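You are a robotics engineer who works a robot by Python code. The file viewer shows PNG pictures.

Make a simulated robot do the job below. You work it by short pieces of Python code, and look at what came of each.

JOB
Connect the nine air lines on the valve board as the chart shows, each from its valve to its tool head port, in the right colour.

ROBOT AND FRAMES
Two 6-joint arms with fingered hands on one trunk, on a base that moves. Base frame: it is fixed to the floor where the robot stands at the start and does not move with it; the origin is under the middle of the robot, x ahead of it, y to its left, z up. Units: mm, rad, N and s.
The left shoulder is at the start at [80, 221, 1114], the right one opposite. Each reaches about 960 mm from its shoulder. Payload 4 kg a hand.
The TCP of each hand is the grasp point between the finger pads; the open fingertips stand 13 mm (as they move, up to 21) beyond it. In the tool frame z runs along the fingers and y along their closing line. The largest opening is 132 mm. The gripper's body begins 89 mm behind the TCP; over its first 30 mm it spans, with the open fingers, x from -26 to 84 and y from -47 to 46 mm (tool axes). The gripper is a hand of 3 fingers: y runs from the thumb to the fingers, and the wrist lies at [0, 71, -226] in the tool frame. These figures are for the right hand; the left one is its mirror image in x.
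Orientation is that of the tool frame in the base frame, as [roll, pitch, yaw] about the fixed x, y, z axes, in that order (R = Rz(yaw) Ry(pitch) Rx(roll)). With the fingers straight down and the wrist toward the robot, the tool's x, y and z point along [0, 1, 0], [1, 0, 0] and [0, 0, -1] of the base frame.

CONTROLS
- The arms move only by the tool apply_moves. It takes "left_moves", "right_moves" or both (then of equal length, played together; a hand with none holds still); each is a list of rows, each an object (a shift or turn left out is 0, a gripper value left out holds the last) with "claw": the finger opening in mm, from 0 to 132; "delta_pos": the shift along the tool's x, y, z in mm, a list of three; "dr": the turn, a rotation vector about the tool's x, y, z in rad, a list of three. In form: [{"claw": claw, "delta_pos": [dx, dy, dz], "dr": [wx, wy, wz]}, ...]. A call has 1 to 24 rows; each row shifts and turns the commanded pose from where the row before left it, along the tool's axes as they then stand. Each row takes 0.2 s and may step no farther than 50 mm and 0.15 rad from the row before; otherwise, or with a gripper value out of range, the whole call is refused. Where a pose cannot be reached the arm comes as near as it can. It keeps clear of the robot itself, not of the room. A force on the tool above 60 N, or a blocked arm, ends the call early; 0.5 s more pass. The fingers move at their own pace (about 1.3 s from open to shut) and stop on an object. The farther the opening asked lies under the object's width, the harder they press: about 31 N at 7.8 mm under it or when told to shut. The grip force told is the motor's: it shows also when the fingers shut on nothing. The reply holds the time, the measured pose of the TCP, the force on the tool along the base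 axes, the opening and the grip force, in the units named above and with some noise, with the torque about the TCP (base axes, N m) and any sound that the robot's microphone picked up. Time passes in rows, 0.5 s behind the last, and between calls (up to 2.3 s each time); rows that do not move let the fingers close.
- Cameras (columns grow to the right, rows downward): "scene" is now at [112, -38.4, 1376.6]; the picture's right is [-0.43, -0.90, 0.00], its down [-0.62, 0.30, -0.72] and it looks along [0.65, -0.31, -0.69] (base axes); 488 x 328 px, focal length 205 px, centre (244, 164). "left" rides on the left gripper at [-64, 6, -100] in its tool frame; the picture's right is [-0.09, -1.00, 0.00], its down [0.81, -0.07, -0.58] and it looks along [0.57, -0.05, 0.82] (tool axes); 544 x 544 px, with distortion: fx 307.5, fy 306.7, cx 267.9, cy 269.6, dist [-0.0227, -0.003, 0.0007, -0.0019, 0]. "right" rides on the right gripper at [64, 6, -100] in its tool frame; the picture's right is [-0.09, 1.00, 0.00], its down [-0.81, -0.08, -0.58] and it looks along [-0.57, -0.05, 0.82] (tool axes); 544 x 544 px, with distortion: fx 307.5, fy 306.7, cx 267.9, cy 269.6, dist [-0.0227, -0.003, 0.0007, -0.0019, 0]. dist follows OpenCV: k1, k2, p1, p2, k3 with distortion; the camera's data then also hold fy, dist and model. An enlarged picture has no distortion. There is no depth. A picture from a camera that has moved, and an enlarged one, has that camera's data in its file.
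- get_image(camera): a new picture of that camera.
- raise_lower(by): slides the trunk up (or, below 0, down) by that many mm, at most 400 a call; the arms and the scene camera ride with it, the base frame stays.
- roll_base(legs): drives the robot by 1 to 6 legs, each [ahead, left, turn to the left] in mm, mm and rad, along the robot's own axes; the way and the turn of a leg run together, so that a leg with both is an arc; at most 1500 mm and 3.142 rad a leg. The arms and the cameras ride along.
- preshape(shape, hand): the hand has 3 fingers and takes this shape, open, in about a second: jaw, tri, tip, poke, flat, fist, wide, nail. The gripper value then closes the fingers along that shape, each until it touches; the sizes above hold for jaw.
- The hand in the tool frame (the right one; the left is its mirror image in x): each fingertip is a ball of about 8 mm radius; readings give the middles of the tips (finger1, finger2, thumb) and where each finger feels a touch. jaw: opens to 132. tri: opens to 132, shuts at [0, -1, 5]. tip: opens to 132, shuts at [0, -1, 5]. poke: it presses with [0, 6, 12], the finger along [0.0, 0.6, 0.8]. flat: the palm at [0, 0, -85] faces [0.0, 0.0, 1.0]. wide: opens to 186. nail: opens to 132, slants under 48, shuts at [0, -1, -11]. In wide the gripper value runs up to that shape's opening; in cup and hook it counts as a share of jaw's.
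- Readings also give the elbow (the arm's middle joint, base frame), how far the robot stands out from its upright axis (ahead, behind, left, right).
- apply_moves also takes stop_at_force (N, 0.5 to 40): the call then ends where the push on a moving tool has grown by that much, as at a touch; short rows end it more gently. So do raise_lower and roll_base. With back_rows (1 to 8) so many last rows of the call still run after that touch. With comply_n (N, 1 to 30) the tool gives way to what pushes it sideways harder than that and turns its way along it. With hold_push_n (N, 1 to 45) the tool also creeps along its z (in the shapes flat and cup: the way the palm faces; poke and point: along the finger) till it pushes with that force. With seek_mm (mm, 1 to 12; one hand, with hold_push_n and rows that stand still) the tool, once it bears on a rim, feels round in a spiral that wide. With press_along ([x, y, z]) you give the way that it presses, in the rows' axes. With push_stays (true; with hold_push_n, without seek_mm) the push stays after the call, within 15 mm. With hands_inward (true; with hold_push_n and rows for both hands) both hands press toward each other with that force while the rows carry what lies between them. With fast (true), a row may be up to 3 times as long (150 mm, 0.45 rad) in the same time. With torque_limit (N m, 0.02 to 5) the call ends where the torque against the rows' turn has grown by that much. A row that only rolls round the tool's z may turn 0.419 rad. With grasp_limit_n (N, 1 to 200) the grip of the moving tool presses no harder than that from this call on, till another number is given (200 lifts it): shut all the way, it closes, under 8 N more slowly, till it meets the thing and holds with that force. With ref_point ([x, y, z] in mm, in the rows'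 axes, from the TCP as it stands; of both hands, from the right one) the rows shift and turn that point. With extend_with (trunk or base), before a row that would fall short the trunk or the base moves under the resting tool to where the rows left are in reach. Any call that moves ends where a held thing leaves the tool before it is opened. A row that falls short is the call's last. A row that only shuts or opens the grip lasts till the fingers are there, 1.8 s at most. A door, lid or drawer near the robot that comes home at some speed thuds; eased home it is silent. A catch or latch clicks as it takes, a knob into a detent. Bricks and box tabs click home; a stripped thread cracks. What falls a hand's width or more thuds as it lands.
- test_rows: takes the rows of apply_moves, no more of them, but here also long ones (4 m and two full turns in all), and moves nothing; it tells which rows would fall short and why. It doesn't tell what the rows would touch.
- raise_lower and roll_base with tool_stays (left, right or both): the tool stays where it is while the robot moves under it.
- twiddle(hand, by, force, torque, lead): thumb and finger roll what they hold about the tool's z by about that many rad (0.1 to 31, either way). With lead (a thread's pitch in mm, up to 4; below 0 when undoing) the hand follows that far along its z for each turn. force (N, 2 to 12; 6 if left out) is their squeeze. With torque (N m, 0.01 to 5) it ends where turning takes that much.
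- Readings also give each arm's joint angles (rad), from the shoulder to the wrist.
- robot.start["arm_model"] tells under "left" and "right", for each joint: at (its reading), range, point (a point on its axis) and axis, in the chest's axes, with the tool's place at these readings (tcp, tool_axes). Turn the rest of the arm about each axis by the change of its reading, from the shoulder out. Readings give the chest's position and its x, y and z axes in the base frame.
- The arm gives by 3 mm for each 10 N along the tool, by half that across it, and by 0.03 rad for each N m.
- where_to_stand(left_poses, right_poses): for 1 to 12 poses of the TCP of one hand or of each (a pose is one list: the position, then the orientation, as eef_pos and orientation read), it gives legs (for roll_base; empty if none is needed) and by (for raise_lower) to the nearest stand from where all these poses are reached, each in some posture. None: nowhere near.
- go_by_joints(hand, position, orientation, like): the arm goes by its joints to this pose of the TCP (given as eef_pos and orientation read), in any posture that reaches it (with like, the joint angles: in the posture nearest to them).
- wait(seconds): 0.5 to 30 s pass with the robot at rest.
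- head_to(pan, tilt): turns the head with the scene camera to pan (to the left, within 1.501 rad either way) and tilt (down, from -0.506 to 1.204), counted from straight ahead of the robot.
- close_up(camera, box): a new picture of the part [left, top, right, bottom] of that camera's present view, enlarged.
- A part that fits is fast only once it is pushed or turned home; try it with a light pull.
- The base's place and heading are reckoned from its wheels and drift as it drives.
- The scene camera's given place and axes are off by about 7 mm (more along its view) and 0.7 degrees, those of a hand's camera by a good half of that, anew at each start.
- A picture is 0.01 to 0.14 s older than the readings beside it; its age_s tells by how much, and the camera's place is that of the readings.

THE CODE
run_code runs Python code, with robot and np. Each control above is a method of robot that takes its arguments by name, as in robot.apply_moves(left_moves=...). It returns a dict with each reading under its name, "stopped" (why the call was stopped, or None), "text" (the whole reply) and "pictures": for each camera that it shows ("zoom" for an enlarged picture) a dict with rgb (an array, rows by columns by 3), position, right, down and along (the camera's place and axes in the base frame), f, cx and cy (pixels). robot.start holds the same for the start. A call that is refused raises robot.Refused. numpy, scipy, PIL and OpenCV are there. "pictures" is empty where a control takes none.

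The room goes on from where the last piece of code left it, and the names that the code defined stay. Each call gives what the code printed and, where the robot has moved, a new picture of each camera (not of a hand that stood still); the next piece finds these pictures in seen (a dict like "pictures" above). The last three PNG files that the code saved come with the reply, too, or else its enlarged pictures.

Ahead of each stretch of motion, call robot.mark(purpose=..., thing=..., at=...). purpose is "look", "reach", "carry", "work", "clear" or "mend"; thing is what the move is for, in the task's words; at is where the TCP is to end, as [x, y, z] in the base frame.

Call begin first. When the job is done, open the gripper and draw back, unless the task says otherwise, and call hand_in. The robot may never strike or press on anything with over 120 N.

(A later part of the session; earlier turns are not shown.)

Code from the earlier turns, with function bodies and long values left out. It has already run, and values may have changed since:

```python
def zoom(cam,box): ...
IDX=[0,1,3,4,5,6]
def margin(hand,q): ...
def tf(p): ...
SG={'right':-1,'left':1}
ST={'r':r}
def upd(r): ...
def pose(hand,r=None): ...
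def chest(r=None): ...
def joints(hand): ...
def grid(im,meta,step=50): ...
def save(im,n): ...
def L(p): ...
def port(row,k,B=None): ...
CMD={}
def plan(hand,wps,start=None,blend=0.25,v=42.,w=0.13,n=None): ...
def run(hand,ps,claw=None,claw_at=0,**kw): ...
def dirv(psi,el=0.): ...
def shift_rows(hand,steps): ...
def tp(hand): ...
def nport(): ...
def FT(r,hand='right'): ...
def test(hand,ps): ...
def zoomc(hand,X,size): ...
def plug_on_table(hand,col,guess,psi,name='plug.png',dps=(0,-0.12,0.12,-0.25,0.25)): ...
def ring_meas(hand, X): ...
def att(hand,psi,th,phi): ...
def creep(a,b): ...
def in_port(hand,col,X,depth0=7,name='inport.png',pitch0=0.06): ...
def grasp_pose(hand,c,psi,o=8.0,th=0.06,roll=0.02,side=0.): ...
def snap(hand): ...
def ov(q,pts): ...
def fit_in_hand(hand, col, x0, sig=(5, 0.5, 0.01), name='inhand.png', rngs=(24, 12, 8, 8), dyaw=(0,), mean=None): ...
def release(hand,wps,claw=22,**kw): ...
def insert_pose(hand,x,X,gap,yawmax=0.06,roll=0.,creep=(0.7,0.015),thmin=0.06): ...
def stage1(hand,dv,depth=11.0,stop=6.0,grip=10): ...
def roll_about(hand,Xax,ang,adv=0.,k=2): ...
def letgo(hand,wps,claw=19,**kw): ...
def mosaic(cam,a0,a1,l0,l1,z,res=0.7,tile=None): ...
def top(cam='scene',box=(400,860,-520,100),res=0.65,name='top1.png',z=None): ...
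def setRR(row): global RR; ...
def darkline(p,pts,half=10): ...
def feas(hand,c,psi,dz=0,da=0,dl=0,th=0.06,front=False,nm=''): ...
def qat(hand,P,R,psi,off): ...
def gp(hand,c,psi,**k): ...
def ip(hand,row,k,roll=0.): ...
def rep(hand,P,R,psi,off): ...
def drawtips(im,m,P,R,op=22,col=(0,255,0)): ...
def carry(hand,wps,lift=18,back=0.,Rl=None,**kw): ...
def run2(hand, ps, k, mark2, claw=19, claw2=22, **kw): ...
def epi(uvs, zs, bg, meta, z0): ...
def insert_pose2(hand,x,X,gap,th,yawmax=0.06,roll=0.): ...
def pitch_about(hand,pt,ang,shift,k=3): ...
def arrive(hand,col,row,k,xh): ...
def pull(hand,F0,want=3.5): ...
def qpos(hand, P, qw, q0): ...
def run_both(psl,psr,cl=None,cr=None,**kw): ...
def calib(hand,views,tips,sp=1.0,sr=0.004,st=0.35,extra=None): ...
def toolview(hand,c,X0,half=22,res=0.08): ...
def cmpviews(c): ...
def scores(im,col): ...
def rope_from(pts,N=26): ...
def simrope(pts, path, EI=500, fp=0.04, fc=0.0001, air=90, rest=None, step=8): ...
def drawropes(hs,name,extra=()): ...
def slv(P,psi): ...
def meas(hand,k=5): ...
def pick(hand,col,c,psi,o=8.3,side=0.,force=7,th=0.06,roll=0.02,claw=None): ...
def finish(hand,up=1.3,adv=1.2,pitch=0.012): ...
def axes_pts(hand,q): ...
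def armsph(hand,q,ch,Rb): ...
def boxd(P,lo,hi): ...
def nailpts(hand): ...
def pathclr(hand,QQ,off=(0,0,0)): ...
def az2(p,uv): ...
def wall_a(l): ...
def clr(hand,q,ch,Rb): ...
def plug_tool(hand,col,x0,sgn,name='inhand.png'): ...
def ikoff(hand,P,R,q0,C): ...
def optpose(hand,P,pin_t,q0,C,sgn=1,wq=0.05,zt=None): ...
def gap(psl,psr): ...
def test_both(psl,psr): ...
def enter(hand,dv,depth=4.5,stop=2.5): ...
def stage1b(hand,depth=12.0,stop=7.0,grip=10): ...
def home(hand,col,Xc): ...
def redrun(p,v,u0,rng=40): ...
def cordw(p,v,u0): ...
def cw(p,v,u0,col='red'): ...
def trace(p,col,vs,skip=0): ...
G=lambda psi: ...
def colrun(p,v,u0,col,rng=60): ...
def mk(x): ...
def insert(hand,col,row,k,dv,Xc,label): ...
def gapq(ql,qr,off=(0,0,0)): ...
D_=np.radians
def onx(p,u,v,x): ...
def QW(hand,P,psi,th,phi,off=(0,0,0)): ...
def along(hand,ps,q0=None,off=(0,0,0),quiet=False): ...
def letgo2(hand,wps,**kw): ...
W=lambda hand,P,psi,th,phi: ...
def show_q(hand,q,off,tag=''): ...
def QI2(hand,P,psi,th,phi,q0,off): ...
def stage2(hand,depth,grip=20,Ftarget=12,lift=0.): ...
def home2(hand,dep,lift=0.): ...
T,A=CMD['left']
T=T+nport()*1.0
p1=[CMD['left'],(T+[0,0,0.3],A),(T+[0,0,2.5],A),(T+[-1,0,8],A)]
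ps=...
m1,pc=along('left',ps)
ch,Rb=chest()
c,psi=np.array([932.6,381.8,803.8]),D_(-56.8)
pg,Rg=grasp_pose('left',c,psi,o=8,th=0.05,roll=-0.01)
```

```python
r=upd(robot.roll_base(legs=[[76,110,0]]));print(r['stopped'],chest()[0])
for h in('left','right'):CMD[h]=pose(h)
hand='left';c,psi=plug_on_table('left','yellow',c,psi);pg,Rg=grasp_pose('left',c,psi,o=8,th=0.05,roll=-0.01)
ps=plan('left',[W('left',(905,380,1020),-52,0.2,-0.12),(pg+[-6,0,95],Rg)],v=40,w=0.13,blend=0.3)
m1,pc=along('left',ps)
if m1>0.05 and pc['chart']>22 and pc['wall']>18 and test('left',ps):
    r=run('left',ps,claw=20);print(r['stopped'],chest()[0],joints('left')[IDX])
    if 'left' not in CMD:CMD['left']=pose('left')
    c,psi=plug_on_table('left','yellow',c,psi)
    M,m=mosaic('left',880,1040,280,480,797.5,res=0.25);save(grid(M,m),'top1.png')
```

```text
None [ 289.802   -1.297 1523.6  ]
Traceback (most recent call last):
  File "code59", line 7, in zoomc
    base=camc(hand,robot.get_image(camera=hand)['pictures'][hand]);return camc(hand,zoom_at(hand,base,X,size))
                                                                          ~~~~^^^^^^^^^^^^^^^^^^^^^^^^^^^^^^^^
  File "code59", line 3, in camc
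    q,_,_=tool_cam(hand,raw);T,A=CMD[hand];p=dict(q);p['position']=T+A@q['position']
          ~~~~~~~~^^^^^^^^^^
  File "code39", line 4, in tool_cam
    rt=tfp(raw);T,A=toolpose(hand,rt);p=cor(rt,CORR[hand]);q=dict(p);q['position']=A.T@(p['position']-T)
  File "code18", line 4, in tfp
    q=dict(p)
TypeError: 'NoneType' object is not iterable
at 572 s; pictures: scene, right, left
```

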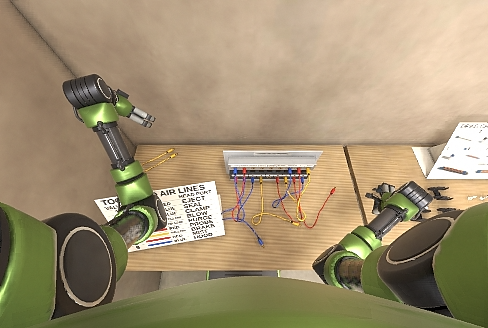

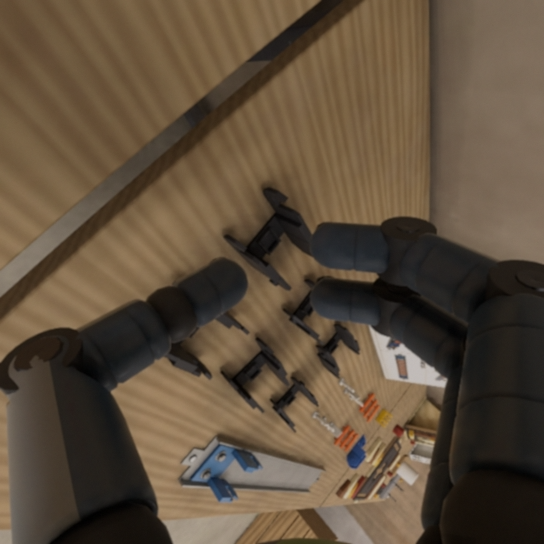

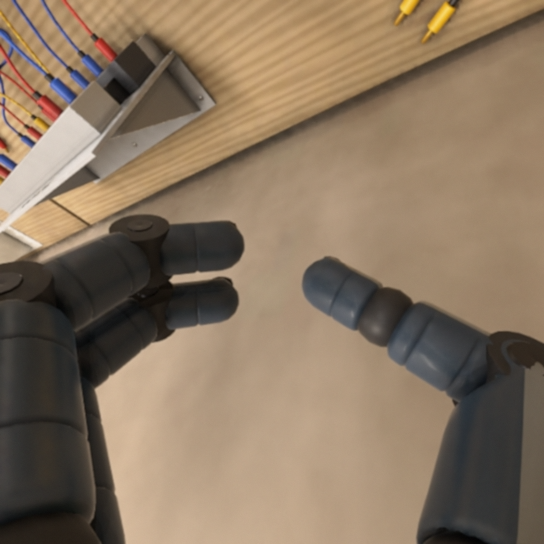

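```python
pg,Rg=grasp_pose('left',c,psi,o=8,th=0.05,roll=-0.01)
ps=plan('left',[W('left',(905,380,1020),-52,0.2,-0.12),(pg+[-8,0,95],Rg)],v=40,w=0.13,blend=0.3)
m1,pc=along('left',ps)
if m1>0.05 and pc['chart']>22 and pc['wall']>18 and test('left',ps):
    r=run('left',ps,claw=20);print(r['stopped'],chest()[0],joints('left')[IDX])
    if 'left' not in CMD:CMD['left']=pose('left')
    c,psi=plug_on_table('left','yellow',c,psi)
    M,m=mosaic('left',880,1040,280,480,797.5,res=0.25);save(grid(M,m),'top1.png')
```

```text
rows 10 margin 0.25 err 0.0 {'board': 218, 'wall': 28, 'chart': 38} maxstep 0.06 end [ 0.28  0.36  1.13 -0.22 -0.8  -2.72]
every row is in reach
None [ 290.901   -0.776 1522.5  ] [ 0.284  0.356  1.133 -0.211 -0.805 -2.731]
plug [932.186 375.097] -56.1 inl 110 of 129 0.64
at 575 s; pictures: scene, left, plug.png, top1.png
```

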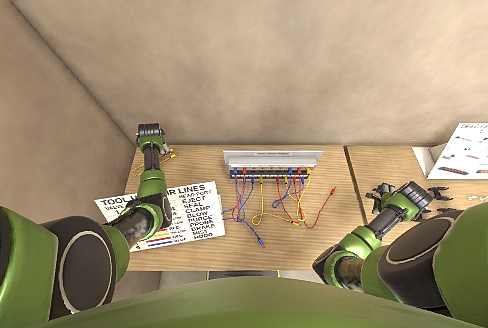

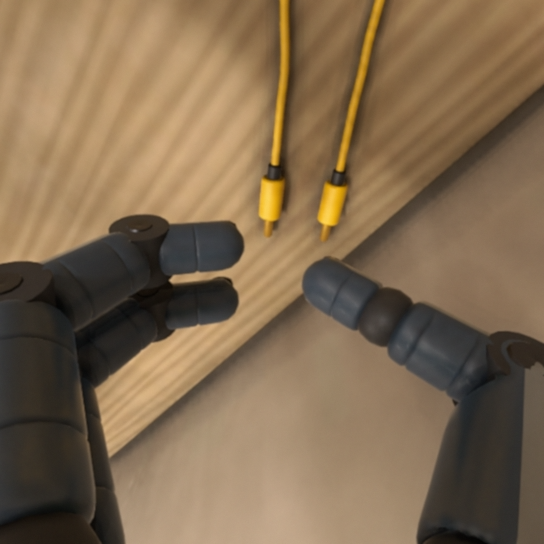

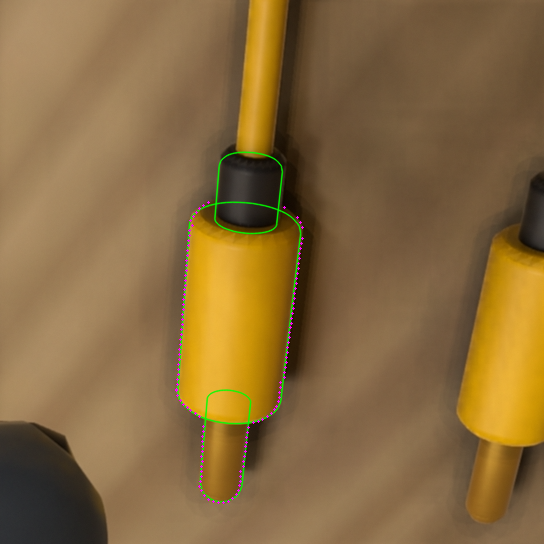

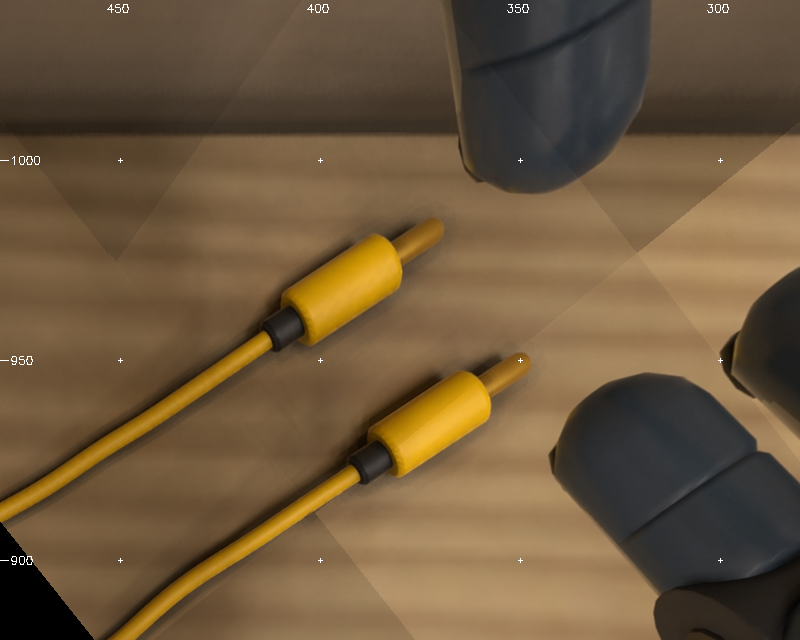

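```python
ch,Rb=chest();offB=np.array([214-ch[0],-110-ch[1],0])
WU=[((926,385,900),-54,0.2,-0.1),((926,388,1080),-42,0.7,-0.1),((926,385,1300),-20,1.25,0),((928,350,1520),0,1.48,0)]
WB=[((835,60,1530),-8,1.5,0),((775,-130,1510),-30,1.5,0),((650,-270,1430),-58,1.45,0),((510,-310,1345),-92,1.4,0),((447,-288,1280),-104,1.36,0),((442,-280,1248),-104,1.34,0)]
WL=[((520,-218,1222),-82,1.25,0),((598,-156,1178),-48,1.1,0),((668,-100,1088),-14,0.8,0),((706,-62,1005),4,0.45,0),((726,-43,952),2,0.14,0)]
pg,Rg=grasp_pose('left',c,psi,o=8,th=0.05,roll=-0.01)
q0=qat('left',pg,Rg,psi,np.zeros(3))[0];print(q0[IDX].round(2))
psU=plan('left',[(pg+[0,0,25],Rg)]+[W('left',*w) for w in WU],start=(pg,Rg),v=44,w=0.14,blend=0.35);along('left',psU,q0=q0);qU=ST['info']['q']
psB=plan('left',[W('left',*w) for w in WB+WL],start=(psU[-1][0]+offB,psU[-1][1]),v=40,w=0.14,blend=0.35);along('left',psB,q0=qU,off=offB)
print(min(gapq(q,joints('right'),offB) for q in ST['info']['QQ'][::3]))
for k in range(0,len(ST['info']['QQ']),8):
    q=ST['info']['QQ'][k];pts=axes_pts('left',q)[0];print(q[IDX].round(2),'elbow(chest)',pts[3].round(),'wrist',pts[5].round())
emu=[CMD['left']]+psU[8::3]+[(p-offB,R) for p,R in psB[::2]];test('left',emu[:25]);test('left',[CMD['left'],psU[10],psU[15],psU[-1]]+[(p-offB,R) for p,R in psB[4:20:4]]+[(p-offB,R) for p,R in psB[20:-3:2]])
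```

```text
[ 0.26  0.55  0.51 -0.46 -0.41 -2.43]
rows 19 margin 0.19 err 0.0001 {'board': 197, 'wall': 21, 'chart': 23} maxstep 0.11 end [ 0.18  0.53  2.38 -0.53 -1.43 -1.51]
rows 41 margin 0.0 err 0.0 {'board': 46, 'wall': 164, 'chart': 87} maxstep 0.11 end [-0.51  0.22  1.49 -0.7  -1.92 -1.15]
80
[ 0.16  0.52  2.38 -0.54 -1.44 -1.51] elbow(chest) [ 296.  256. -305.] wrist [411. 274.  19.]
[-0.18  0.52  2.44 -0.77 -1.49 -1.49] elbow(chest) [ 293.  181. -306.] wrist [392. 162.  23.]
[-0.5   0.47  2.47 -0.83 -1.49 -1.47] elbow(chest) [ 258.  122. -316.] wrist [349.  71.  12.]
[-0.75  0.34  2.51 -0.74 -1.42 -1.43] elbow(chest) [ 198.  111. -340.] wrist [296.  19. -23.]
[-0.9   0.12  2.54 -0.49 -1.24 -1.44] elbow(chest) [ 130.  156. -367.] wrist [249.   7. -80.]
[-0.89 -0.17  2.55  0.07 -0.95 -1.74] elbow(chest) [  63.  240. -376.] wrist [ 228.   35. -155.]
[-0.81 -0.47  2.52  0.04 -0.71 -1.8 ] elbow(chest) [ -14.  318. -352.] wrist [ 207.   86. -226.]
[-0.91 -0.48  2.49 -0.73 -0.98 -1.16] elbow(chest) [  -7.  330. -350.] wrist [ 193.   74. -237.]
[-0.93 -0.29  2.3  -0.98 -1.49 -0.98] elbow(chest) [  37.  276. -370.] wrist [ 231.   15. -258.]
[-0.76 -0.03  1.95 -0.93 -1.85 -0.96] elbow(chest) [  98.  202. -376.] wrist [ 341.  -27. -293.]
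[-0.52  0.21  1.52 -0.71 -1.93 -1.14] elbow(chest) [ 178.  164. -359.] wrist [ 476.   -6. -342.]
left hand would fall short: row 15 (row 15: joint 3 at its end (1 is at the shoulder); short by 78.0 mm and 0.279 rad; another posture of the arm reaches the last pose; with extend_with the robot looks for a place from which the rows are in reach)
left hand would fall short: row 8, 9 (row 8: joint 3 at its end (1 is at the shoulder); short by 116.0 mm and 0.384 rad; another posture of the arm reaches the last pose; with extend_with the robot looks for a place from which the rows are in reach)
at 575 s; pictures: scene
```

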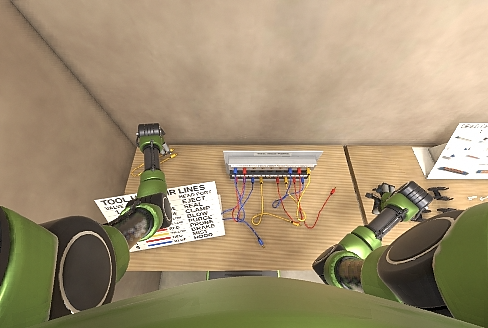

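```python
offB=np.array([212-ch[0],-55-ch[1],0])
WB=[((838,105,1530),-8,1.5,0),((778,-90,1510),-31,1.5,0),((655,-245,1425),-59,1.5,0),((520,-312,1335),-90,1.5,0),((450,-295,1275),-103,1.48,0),((444,-283,1246),-103,1.45,0)]
WL=[((522,-220,1218),-84,1.32,0),((600,-157,1172),-50,1.12,0),((670,-100,1082),-15,0.82,-0.05),((708,-62,1000),3,0.47,-0.06),((726,-43,952),2,0.14,0)]
psB=plan('left',[W('left',*w) for w in WB+WL],start=(psU[-1][0]+offB,psU[-1][1]),v=40,w=0.14,blend=0.35);along('left',psB,q0=qU,off=offB)
print(min(gapq(q,joints('right'),offB) for q in ST['info']['QQ'][::3]),[float(round(margin('left',q),2)) for q in ST['info']['QQ'][::5]])
for sl in(slice(1,22,1),slice(20,40,1)):
    test('left',[CMD['left'],psU[10],psU[15],psU[-1]]+([(p-offB,R) for p,R in psB[7:20:6]] if sl.start>5 else [])+[(p-offB,R) for p,R in psB[sl]][:17])
```

```text
rows 42 margin 0.05 err 0.0 {'board': 46, 'wall': 165, 'chart': 87} maxstep 0.1 end [-0.6   0.31  1.37 -0.68 -1.96 -1.05]
46 [0.18, 0.15, 0.15, 0.13, 0.13, 0.11, 0.13, 0.14, 0.18, 0.22, 0.18, 0.17, 0.23, 0.36, 0.28, 0.11, 0.05]
every row is in reach
every row is in reach
at 575 s; pictures: scene
```

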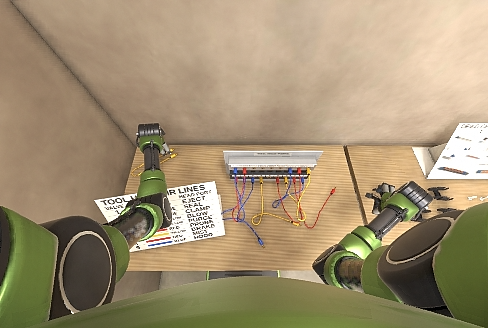

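```python
for a_ in(212,195,180):
    o=np.array([a_-ch[0],-55-ch[1],0])
    print(a_,[ (th,float(round(margin('left',QW('left',P,3,th,0,o)),2))) for P,th in(((740,-40,942),0.0),((740,-40,942),0.06),((769,-40,940),0.06),((726,-43,952),0.14))],[(h,QW(h,(769,-120,840),0,0.06,0.12*SG[h]*-1,o)[3].round(2)) for h in('right','left')])
```

```text
IK err (769, -120, 840) 0.045979175988768786
212 [(0.0, 0.04), (0.06, 0.06), (0.06, 0.12), (0.14, 0.04)] [('right', np.float64(0.91)), ('left', np.float64(0.26))]
IK err (769, -120, 840) 0.06499765515065671
195 [(0.0, 0.07), (0.06, 0.09), (0.06, 0.15), (0.14, 0.07)] [('right', np.float64(0.8)), ('left', np.float64(-0.02))]
IK err (769, -120, 840) 0.09525449544061003
180 [(0.0, 0.1), (0.06, 0.12), (0.06, 0.19), (0.14, 0.09)] [('right', np.float64(0.69)), ('left', np.float64(-0.06))]
at 575 s; pictures: none, as the robot has not moved
```

```python
hand='left'
ps=plan('left',[(pg+[-3,0,55],Rg),(pg+[0,0,28],Rg)],v=22,blend=0.1);m1,pc=along('left',ps)
if pc['wall']>15 and pc['chart']>18 and test('left',ps+[(pg+[0,0,-4],Rg)]):
    r=run('left',ps,claw=20);print(r['stopped'],FT(r,'left')[0])
    if 'left' not in CMD:CMD['left']=pose('left')
    c,psi=plug_on_table('left','yellow',c,psi)
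    if not r['stopped'] and ST['inl']>60:
        HL=pick('left','yellow',c-dirv(psi)*0.7,psi,o=8,side=0,force=6.5,th=0.05,roll=-0.01,claw=20)
```

```text
rows 5 margin 0.29 err 0.0 {'board': 198, 'wall': 21, 'chart': 22} maxstep 0.05 end [ 0.26  0.46  0.77 -0.34 -0.56 -2.56]
every row is in reach
None [ 0.92   0.054 -0.3  ]
plug [932.77  374.672] -56.0 inl 94 of 116 0.72
in hand [ 6.3 -0.2 -4.4] yaw 0.3 el 2.8 tip [34.3 -0.  -3.1] inl 221 of 282 0.34
down 798.3 [None, None, [-5.2, -17.1, -1.8]] [ 0.52  -0.112  2.13 ]
in hand [ 7.6  0.1 -6.4] yaw 0.2 el 2.8 tip [35.6  0.2 -5.1] inl 219 of 278 0.37
shut 8.8 6.8 [[-11.9, 12.0, -10.9], [11.7, 13.0, -10.0], [0.0, -13.3, -12.8]] [[-10.3, 4.0, -10.3], [11.2, 7.1, -10.0], [-0.6, -7.7, -8.6]] 797.8
in hand [ 7.8  0.5 -6.4] yaw -2.5 el 2.8 tip [35.7 -0.7 -5. ] inl 163 of 231 1.02
at 581 s; pictures: scene, left, plug.png, inhand0.png, inhand.png
```

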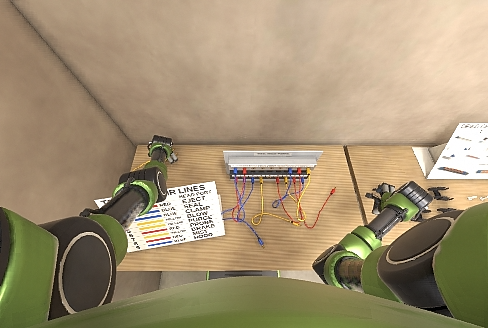

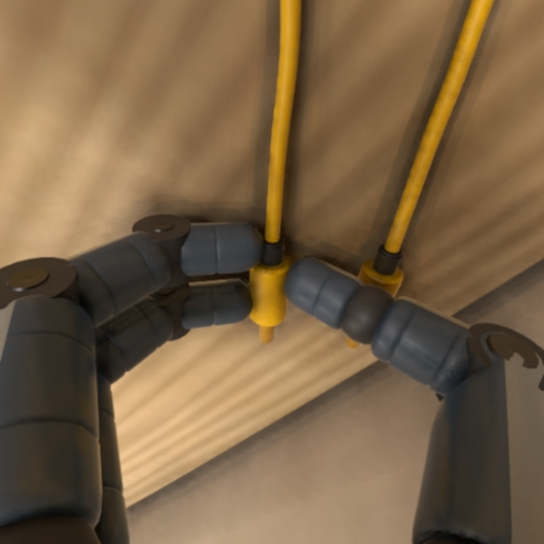

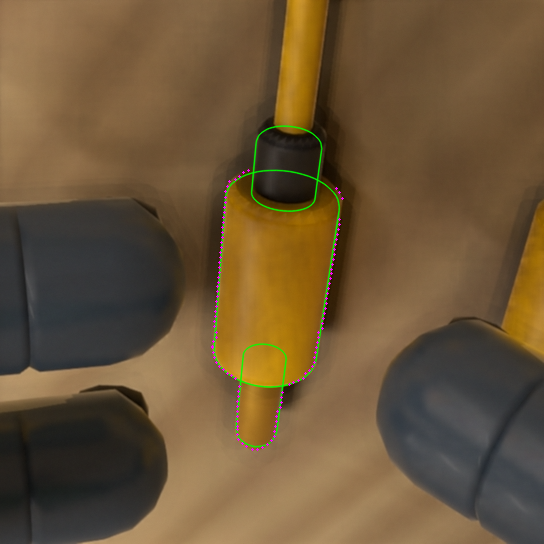

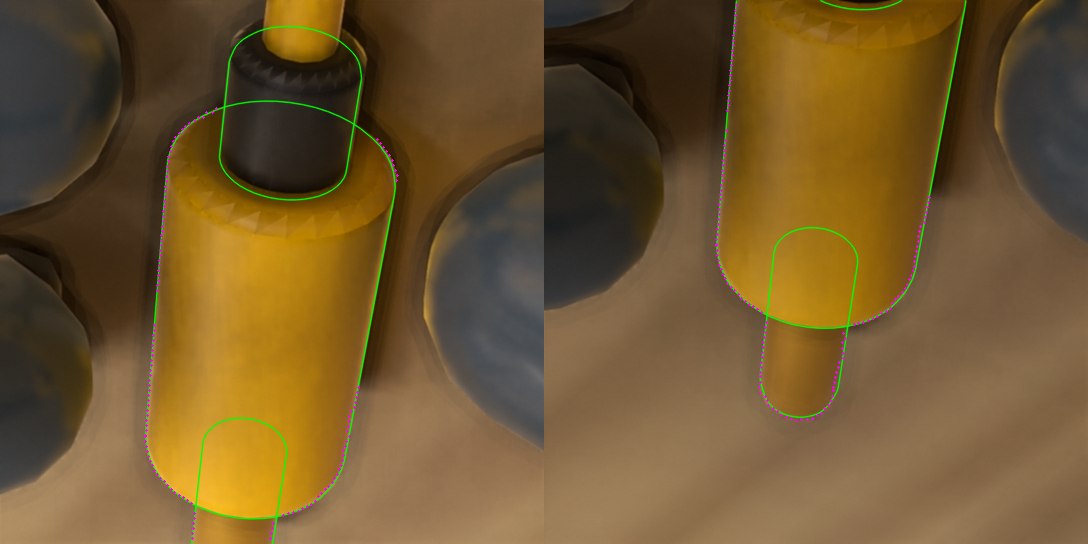

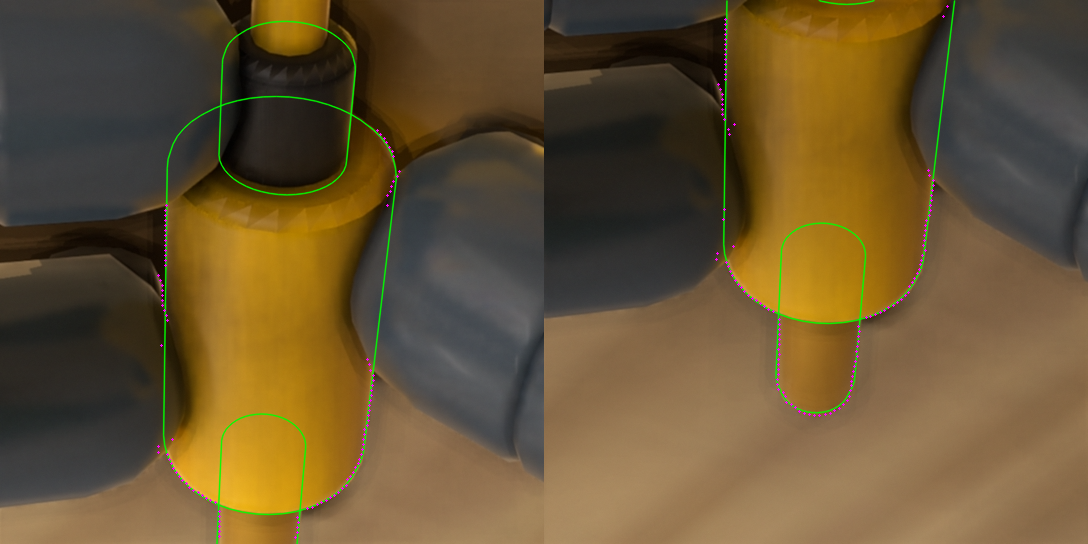

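```python
robot.mark(purpose='carry',thing='yellow line for valve 5 to PURGE',at=L(port(1,3)+[-48,0,-6]))
T,A=CMD['left']
psU=[(T,A),(T+[0,0,4],A),(T+[-0.5,0,12],A)];psU+=plan('left',[(T+[-2,0,30],A)]+[W('left',*w) for w in WU],start=psU[-1],v=42,w=0.14,blend=0.35)[1:]
m1,pc=along('left',psU);qU=ST['info']['q'];ch,Rb=chest();offB=np.array([199-ch[0],-55-ch[1],0])
if m1>0.05 and pc['chart']>18 and pc['wall']>15 and test('left',psU):
    r=run('left',psU);print(r['stopped'],r['left_grip_width'],r.get('left_touch'))
    if not r['stopped'] and r['left_grip_width']>5:
        r=upd(robot.roll_base(legs=[[float(offB[0]),float(offB[1]),0]]));print(r['stopped'],chest()[0],r['left_grip_width'])
        for h in('left','right'):CMD[h]=pose(h)
        ps=plan('left',[W('left',*w) for w in WB[:4]]+[W('left',(456,-296,1290),-102,1.48,0)],v=38,w=0.13,blend=0.4)
        m1,pc=along('left',ps)
        if m1>0.05 and not r['stopped']:
            r=run('left',ps);print(r['stopped'],r['left_grip_width'],r.get('left_touch'))
```

```text
rows 21 margin 0.19 err 0.0001 {'board': 196, 'wall': 21, 'chart': 22} maxstep 0.1 end [ 0.18  0.53  2.38 -0.53 -1.43 -1.51]
every row is in reach
None 8.5 [[-11.0, 5.8, -10.3], [11.0, 6.1, -10.1], [0.7, -5.7, -11.1]]
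None [ 199.901  -52.951 1522.7  ] 8.1
rows 25 margin 0.14 err 0.0 {'board': 319, 'wall': 175, 'chart': 181} maxstep 0.07 end [-0.97 -0.17  2.35  0.17 -0.68 -1.77]
None 8.1 [[-10.2, 4.9, -9.8], [10.8, 5.7, -10.8], [0.2, -5.9, -11.1]]
at 597 s; pictures: scene, right, left
```

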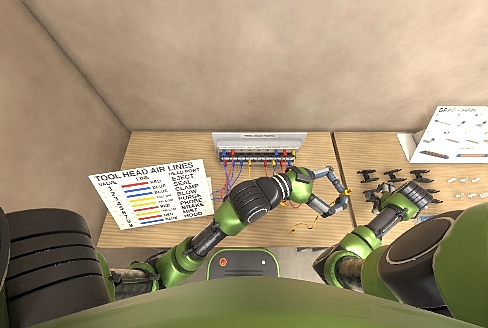

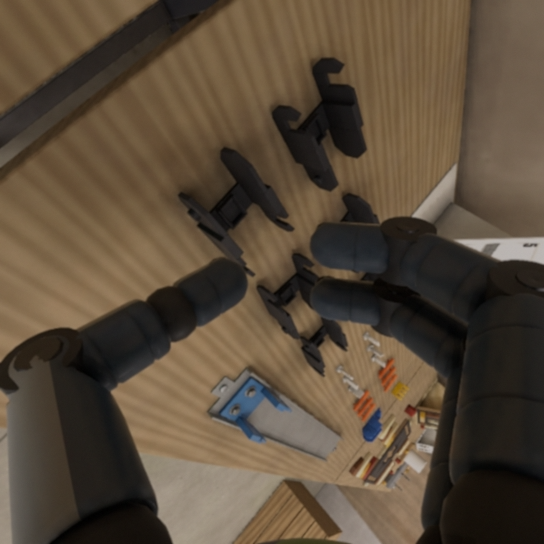

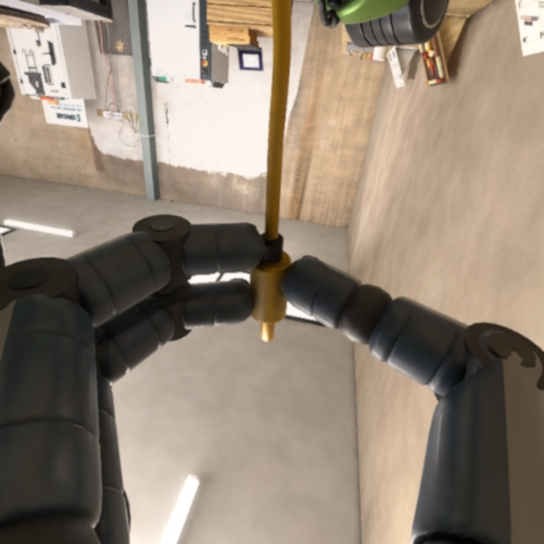

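```python
ps=plan('left',[W('left',*w) for w in WB[5:]+WL[:4]]+[W('left',(730,-43,950),2,0.12,0)],v=30,w=0.12,blend=0.3)
m1,pc=along('left',ps)
if m1>0.03:
    r=run('left',ps);print(r['stopped'],r['left_grip_width'],r.get('left_touch'),FT(r,'left')[0])
    if not r['stopped']:
        if 'left' not in CMD:CMD['left']=ps[-1]
        hand='left';setRR(1)
        xh,ch_,dh,dv,Xc=arrive('left','yellow',1,3,HL[0])
```

```text
rows 24 margin 0.08 err 0.0 {'board': 41, 'wall': 252, 'chart': 88} maxstep 0.09 end [-0.58  0.36  1.28 -0.66 -1.93 -1.06]
STOPPED stopped in row 24 (left hand): the held thing left the tool; the commanded pose is now the measured one
stopped in row 24 (left hand): the held thing left the tool; the commanded pose is now the measured one 3.5 None [0.385 0.109 0.2  ]
at 605 s; pictures: scene, left
```

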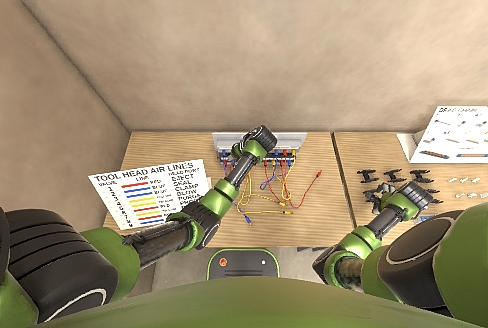

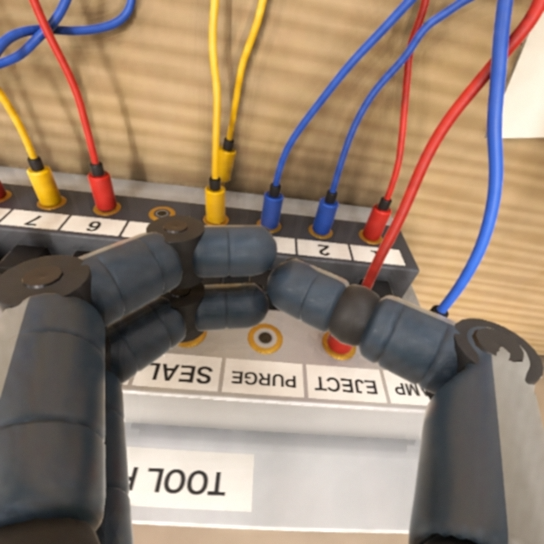

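```python
CMD['left']=pose('left');print(CMD['left'][0],ST['r']['text'][-300:])
top('scene',(400,900,-520,120),0.6,'top1.png',z=804)
z=zoom('left',[130,0,350,220]);save(z['rgb'],'l.png')
```

```text
[725.369 -46.505 958.3  ] nds out: [555.0, 290.0, 318.0, 598.0]
chest position: [175.3, -107.8, 1522.9]
chest axes: [[0.9615, -0.2749, -0.0015], [0.2749, 0.9615, 0.0012], [0.0012, -0.0016, 1.0]]
head pan, tilt: [0.0, 1.08]
stopped in row 24 (left hand): the held thing left the tool; the commanded pose is now the measured one
at 605 s; pictures: top1.png, l.png
```

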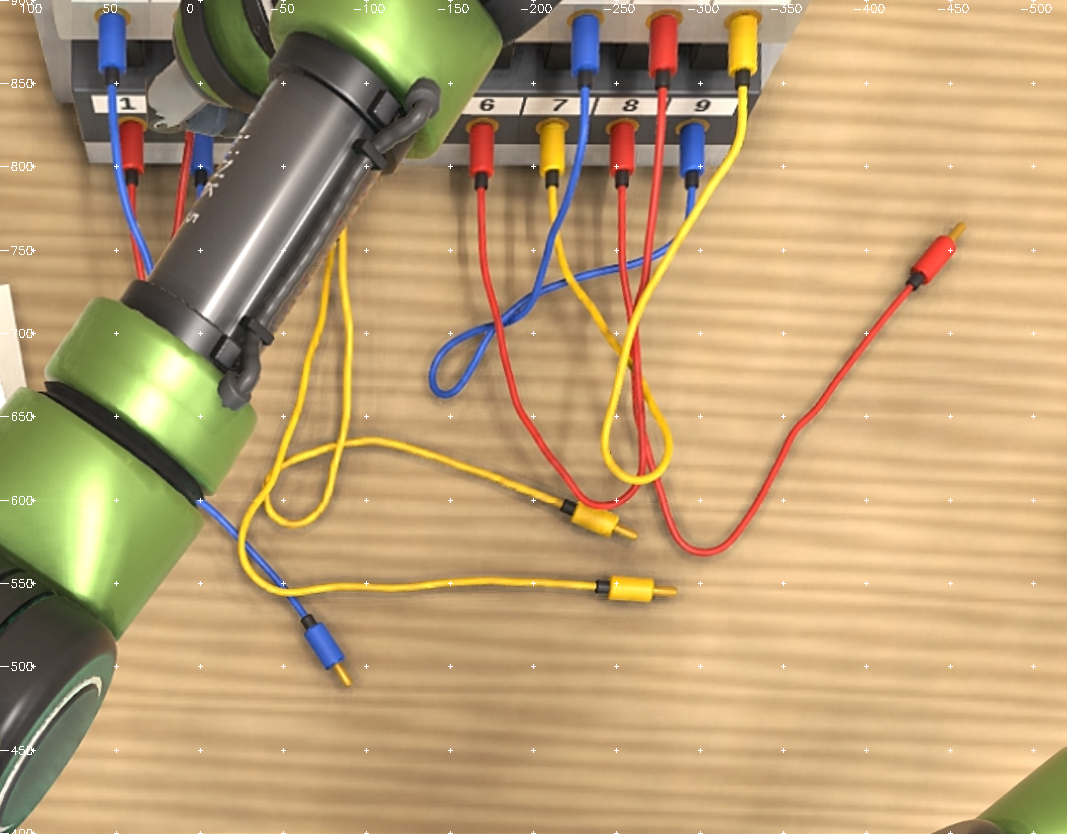

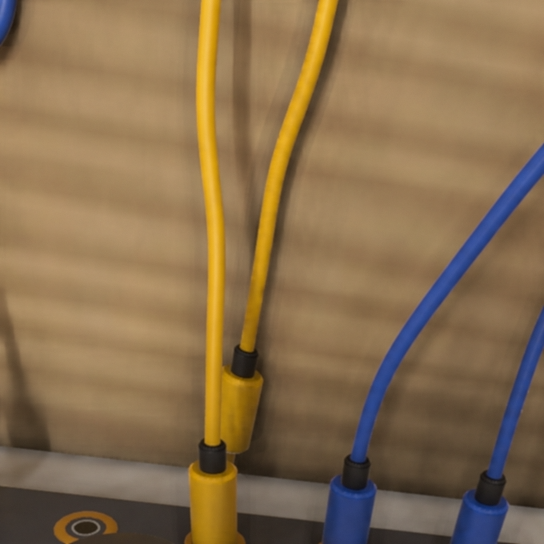

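```python
robot.mark(purpose='mend',thing='dropped yellow plug, drawn out by its cord',at=L([664,-53,798]))
ps=plan('left',[W('left',(700,-76,950),-6,0.16,-0.05),W('left',(672,-72,885),-13,0.1,-0.05),W('left',(664,-56,840),-15,0.03,0)],v=30,w=0.13,blend=0.2)
m1,pc=along('left',ps)
if m1>0.03 and test('left',ps):
    r=run('left',ps,claw=14);print(r['stopped'],FT(r,'left')[0])
    if 'left' not in CMD:CMD['left']=ps[-1]
    M,m=mosaic('left',600,790,-130,30,799.5,res=0.25);save(grid(M,m),'top1.png')
    setRR(0);o=ring_meas('left',port(0,5));print(o and ((o['X']-port(0,5)).round(1),o['r'],o['cov']))
```

```text
rows 7 margin 0.07 err 0.0 {'board': 51, 'wall': 270, 'chart': 92} maxstep 0.05 end [-0.67  0.27  1.1  -0.64 -1.65 -1.11]
every row is in reach
None [ 0.055 -0.192  0.8  ]
(array([ 0. , -2.8,  0.7]), np.float64(9.479400428004508), 1.0)
at 608 s; pictures: scene, left, top1.png
```

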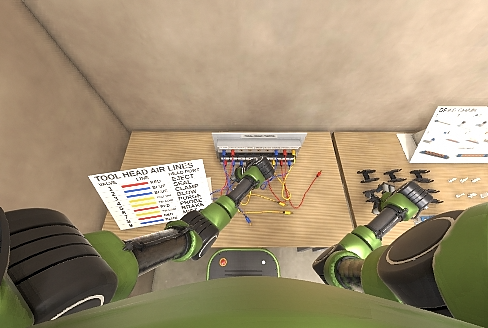

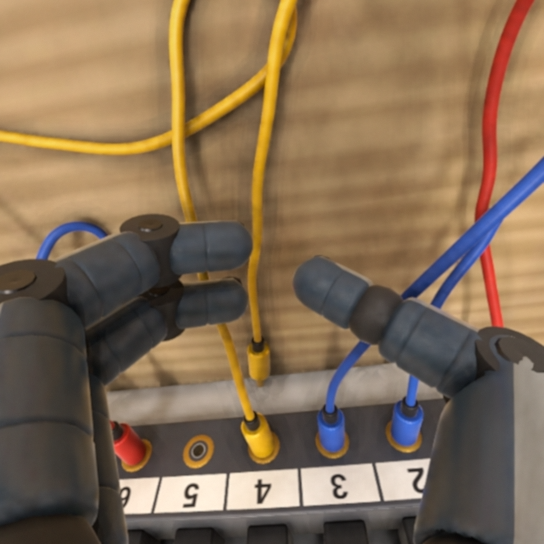

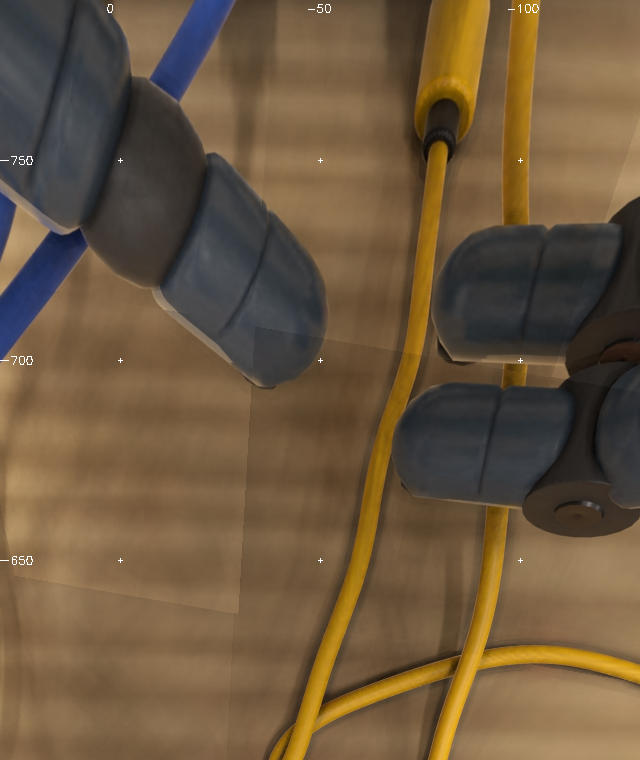

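```python
import inspect
print(CMD)
from PIL import Image
r=robot.get_image(camera='left'); Image.fromarray(r['pictures']['left']['rgb']).save('l.png')
r=robot.get_image(camera='scene'); Image.fromarray(r['pictures']['scene']['rgb']).save('s.png')
```

```text
ray (p, u, v)
onz (p, u, v, z)
onplane (p, u, v, q, n)
tri (*rs)
proj (p, X)
zoom (cam, box)
fk (hand, q, full=False)
tf (p)
least_squares (fun, x0, jac='2-point', bounds=(-inf, inf), method='trf', ftol=1e-08, xtol=1e-08, gtol=1e-08, x_scale=None, loss='linear', f_scale=1.0, diff_step=None, tr_solver=None, tr_options=None, jac_sparsity=None, max_nfev=None, verbose=0, args=(), kwargs=None, callback=None, workers=None)
rod (ax, a)
fkj (hand, q)
ik (hand, T, A, q0, it=40, clip=True)
margin (hand, q)
toolR (psi, th, s=1)
allik (hand, T, A, n=14)
track (hand, q, poses, ch)
show (r, hs=('right',))
fb (p)
TR (hand, psi, th=0.0)
clear_pts (P, rad)
armclear (hand, q, ch, Rb=array([[1., 0., 0.],
       [0., 1., 0.],
       [0., 0., 1.]]))
solve (hand, P, psi, ch, th=0.08)
gaussian_filter1d (input, sigma, axis=-1, order=0, output=None, mode='reflect', cval=0.0, truncate=4.0, *, radius=None)
upd (r)
pose (hand, r=None)
chest (r=None)
joints (hand)
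rows_from (poses)
resample (P, Rs, v=42.0, w=0.13, n=None, ease=True)
jpath (hand, q0, q1, m=60)
tfp (p)
intool (p, hand, r=None)
mosaic (cam, a0, a1, l0, l1, z, res=0.7, tile=None)
grid (im, meta, step=50)
save (im, n)
ikw (hand, P, R, q0=None, **k)
eul (R)
L (p)
port (row, k, B=None)
cor (p, c)
cam_ (p, name)
warp (p, o, ex, ey, half, res)
zoom_at (cam, base, X, size)
fitcirc (pts, r0=None, tol=0.35, n=300)
find_ring (cam, base, X, half=19)
rings (cam, base_raw, which=None, mincov=0.7)
dense (wps, blend=0.25, m=40)
check (hand, ps, q0=None, chz=None, verbose=True)
plan (hand, wps, start=None, blend=0.25, v=42.0, w=0.13, n=None)
run (hand, ps, claw=None, claw_at=0, **kw)
GR (hand, psi, th=0.07, roll=0.04)
tipfit (cam, uv, dirdeg, size=90)
camM (p)
toolpose (hand, rawT)
bundle (hand, views, free_cam=True, s_free=False, c0=None)
map_coordinates (input, coordinates, output=None, order=3, mode='constant', cval=0.0, prefilter=True)
prof (Dm)
plugpts (c, d, Dm)
dirv (psi, el=0.0)
scores (im, col)
edges (p, c, d, Dm, sc, rng_px, parts, occl=None)
fitplug (ps_, col, x0, mk, prior=None, parts=('body', 'pin'), rngs=(30, 14, 8, 8), occl=None)
az (p, u, v)
plug_on_table (hand, col, guess, psi, name='plug.png', dps=(0, -0.12, 0.12, -0.25, 0.25))
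grasp_pose (hand, c, psi, o=8.0, th=0.06, roll=0.02, side=0.0)
shift_rows (hand, steps)
tp (hand)
tool_cam (hand, raw)
brief (r, hand='right')
fit_in_hand (hand, col, x0, sig=(5, 0.5, 0.01), name='inhand.png', rngs=(24, 12, 8, 8), dyaw=(0,), mean=None)
nport ()
insert_pose (hand, x, X, gap, yawmax=0.06, roll=0.0, creep=(0.7, 0.015), thmin=0.06)
look (hand, row, k, c, d, name='look.png')
_edges0 (p, c, d, Dm, sc, rng_px, parts, occl=None)
find_hole (hand, base, X)
FT (r, hand='right')
plug_in_port (hand, col, X, depth0=15, name='inport.png', zr=None)
handpts (hand)
handclear (hand, ps)
ikpsi (hand, P, R, psi, chz=0)
jplan (hand, wps, blend=10, v=42.0, w=0.135, start=None, q0=None, quiet=False)
test (hand, ps)
camc (hand, raw)
zoomc (hand, X, size)
inliers (p, col, c, d, sc=None, occl=None, parts=('body', 'pin'))
ring_meas (hand, X)
att (hand, psi, th, phi)
snap (hand)
creep (a, b)
turn_path (hand, P0, P1, psi0, psi1, phi0=0.3, th=0.05, n=12, al=-0.25)
stage1 (hand, dv, depth=11.0, stop=6.0, grip=10)
in_port (hand, col, X, depth0=7, name='inport.png', pitch0=0.06)
pull (hand, F0, want=3.5)
ov (q, pts)
G (psi)
release (hand, wps, claw=22, **kw)
carry (hand, wps, lift=18, back=0.0, Rl=None, **kw)
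arrive (hand, col, row, k, xh)
stage2 (hand, depth, grip=20, Ftarget=12, lift=0.0)
roll_about (hand, Xax, ang, adv=0.0, k=2)
letgo (hand, wps, claw=19, **kw)
top (cam='scene', box=(400, 860, -520, 100), res=0.65, name='top1.png', z=None)
setRR (row)
insert (hand, col, row, k, dv, Xc, label)
darkline (p, pts, half=10)
feas (hand, c, psi, dz=0, da=0, dl=0, th=0.06, front=False, nm='')
qat (hand, P, R, psi, off)
gp (hand, c, psi, **k)
ip (hand, row, k, roll=0.0)
rep (hand, P, R, psi, off)
drawtips (im, m, P, R, op=22, col=(0, 255, 0))
run2 (hand, ps, k, mark2, claw=19, claw2=22, **kw)
epi (uvs, zs, bg, meta, z0)
insert_pose2 (hand, x, X, gap, th, yawmax=0.06, roll=0.0)
pitch_about (hand, pt, ang, shift, k=3)
qpos (hand, P, qw, q0)
run_both (psl, psr, cl=None, cr=None, **kw)
calib (hand, views, tips, sp=1.0, sr=0.004, st=0.35, extra=None)
toolview (hand, c, X0, half=22, res=0.08)
cmpviews (c)
minimize (fun, x0, args=(), method=None, jac=None, hess=None, hessp=None, bounds=None, constraints=(), tol=None, callback=None, options=None)
splprep (x, w=None, u=None, ub=None, ue=None, k=3, task=0, s=None, t=None, full_output=0, nest=None, per=0, quiet=1)
splev (x, tck, der=0, ext=0)
rope_from (pts, N=26)
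simrope (pts, path, EI=500, fp=0.04, fc=0.0001, air=90, rest=None, step=8)
drawropes (hs, name, extra=())
slv (P, psi)
meas (hand, k=5)
finish (hand, up=1.3, adv=1.2, pitch=0.012)
axes_pts (hand, q)
armsph (hand, q, ch, Rb)
boxd (P, lo, hi)
nailpts (hand)
clr (hand, q, ch, Rb)
pathclr (hand, QQ, off=(0, 0, 0))
az2 (p, uv)
wall_a (l)
plug_tool (hand, col, x0, sgn, name='inhand.png')
ikoff (hand, P, R, q0, C)
optpose (hand, P, pin_t, q0, C, sgn=1, wq=0.05, zt=None)
gap (psl, psr)
test_both (psl, psr)
enter (hand, dv, depth=4.5, stop=2.5)
stage1b (hand, depth=12.0, stop=7.0, grip=10)
home (hand, col, Xc)
redrun (p, v, u0, rng=40)
cordw (p, v, u0)
colrun (p, v, u0, col, rng=60)
cw (p, v, u0, col='red')
trace (p, col, vs, skip=0)
mk (x)
gapq (ql, qr, off=(0, 0, 0))
onx (p, u, v, x)
QW (hand, P, psi, th, phi, off=(0, 0, 0))
along (hand, ps, q0=None, off=(0, 0, 0), quiet=False)
letgo2 (hand, wps, **kw)
W (hand, P, psi, th, phi)
show_q (hand, q, off, tag='')
QI2 (hand, P, psi, th, phi, q0, off)
home2 (hand, dep, lift=0.0)
{'right': (array([ 583.374, -621.038,  929.8  ]), array([[ 0.406,  0.716,  0.567],
       [ 0.913, -0.291, -0.286],
       [-0.04 ,  0.634, -0.772]])), 'left': (array([664., -56., 840.]), array([[ 0.965, -0.259,  0.029],
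       [-0.259, -0.966, -0.008],
       [ 0.03 ,  0.   , -1.   ]]))}
at 608 s; pictures: l.png, s.png
```

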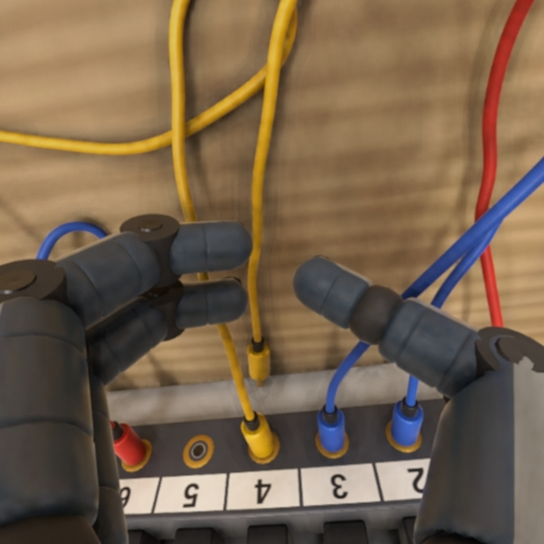

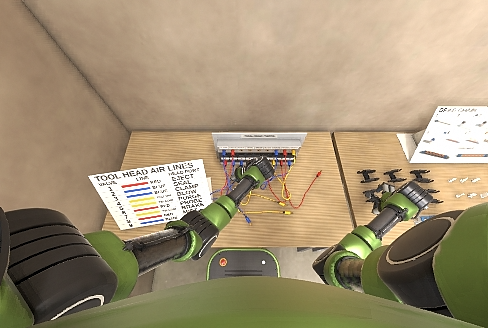

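```python
hand='left'
M,m=mosaic('left',560,800,-170,40,800,res=0.3)
im=grid(M,m,step=20)
drawtips(im,m,np.array([665,-63,800.]),CMD['left'][1],op=14)
save(im,'top1.png')
p=zoomc('left',np.array([768,-83,804.]),120);save(p['rgb'],'z1.png')
print(pose('left')[0], ST['r']['left_grip_width'])
```

```text
[666.003 -56.002 839.2  ] 13.2
at 608 s; pictures: top1.png, z1.png
```

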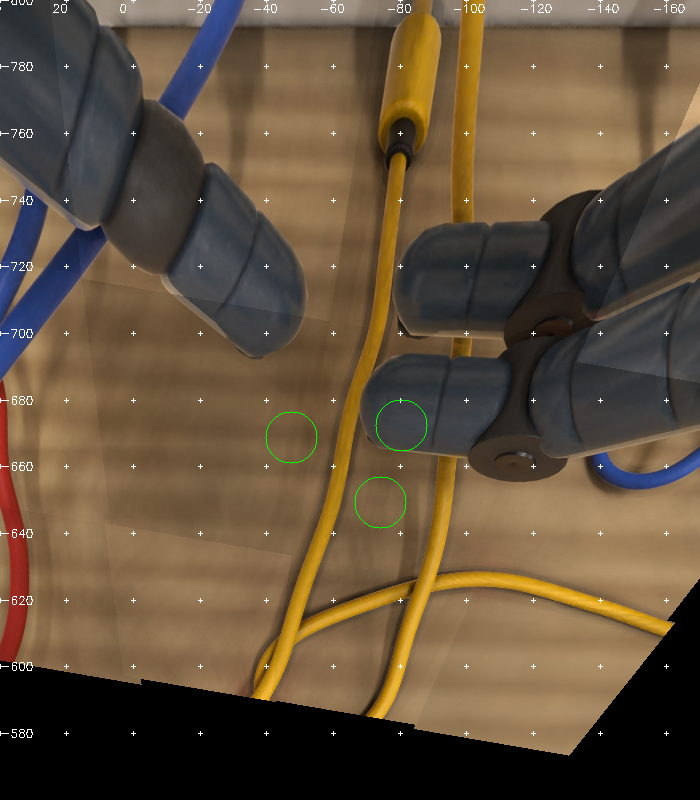

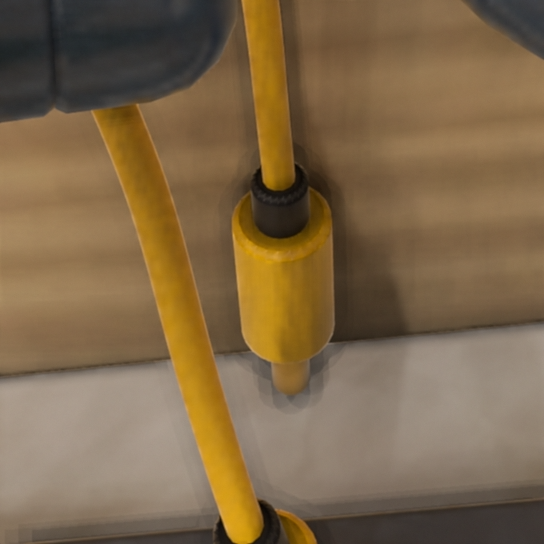

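```python
hand='left'
robot.mark(purpose='mend',thing='yellow line (cord of the dropped plug)',at=L([666,-61.5,798]))
Rg=att(hand,D_(-12),0.03,0.0)
pg=np.array([666,-62.0,798.5])
ps=plan(hand,[(pg+[0,3.5,20],Rg),(pg+[0,0.5,3.0],Rg)],v=14,blend=0.1)
r=run(hand,ps,stop_at_force=6)
print(FT(r,hand),r.get('left_touch'),pose(hand)[0])
p=zoomc(hand,np.array([666,-62,800.]),200);save(p['rgb'],'z1.png')
```

```text
(array([ 0.453, -0.495,  1.8  ]), array([-0.015,  0.017,  0.02 ])) None [667.631 -61.361 801.   ]
at 610 s; pictures: scene, left, z1.png
```

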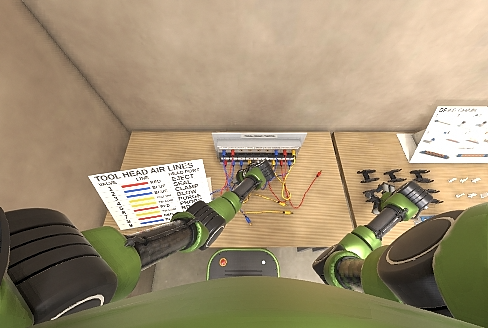

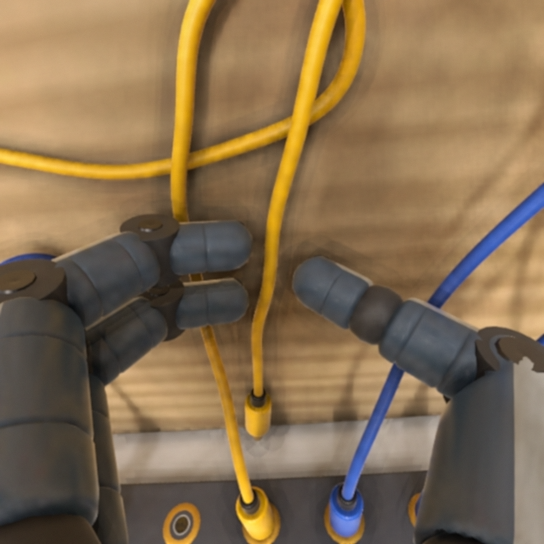

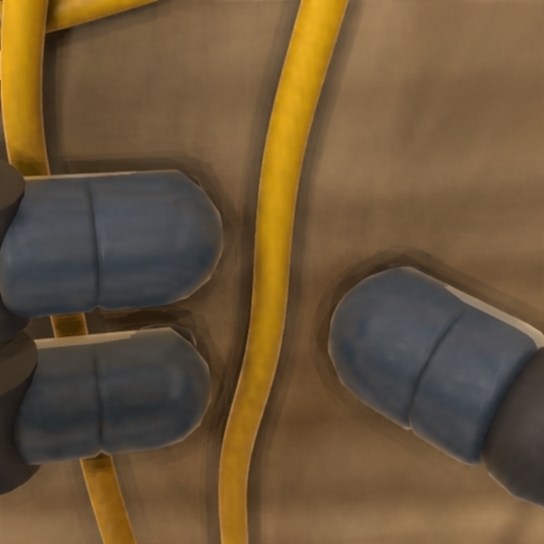

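```python
r=upd(robot.apply_moves(left_moves=shift_rows(hand,[[0,-1.0,-1.0]])+[{},{}],hold_push_n=3));print('down',pose(hand)[0],r.get('left_touch'),FT(r,hand)[0])
if not(r.get('left_touch') or tf(r['left_wrist_force'])[2]>2.2):
    r=upd(robot.apply_moves(left_moves=[{},{},{}],hold_push_n=3));print('down',pose(hand)[0],r.get('left_touch'),FT(r,hand)[0])
r=upd(robot.apply_moves(left_moves=[{'claw':0},{}],grasp_limit_n=5,hold_push_n=3));print('shut',r['left_grip_width'],r['left_gripper_force'],r['left_fingertips'],r.get('left_touch'),pose(hand)[0])
CMD[hand]=(np.array([666,-62.5,pose(hand)[0][2]]),Rg)
p=zoomc(hand,np.array([666,-62,800.]),200);save(p['rgb'],'z1.png')
```

```text
down [668.094 -63.725 799.6  ] None [ 0.784 -0.307  1.24 ]
down [667.588 -62.309 799.4  ] None [0.886 0.356 0.94 ]
shut 0.1 4.5 [[-12.0, 6.9, -9.3], [11.6, 7.4, -11.4], [-0.2, -10.1, -12.2]] [None, None, [-5.1, -6.9, -0.7]] [667.41  -62.048 799.2  ]
at 613 s; pictures: scene, left, z1.png
```

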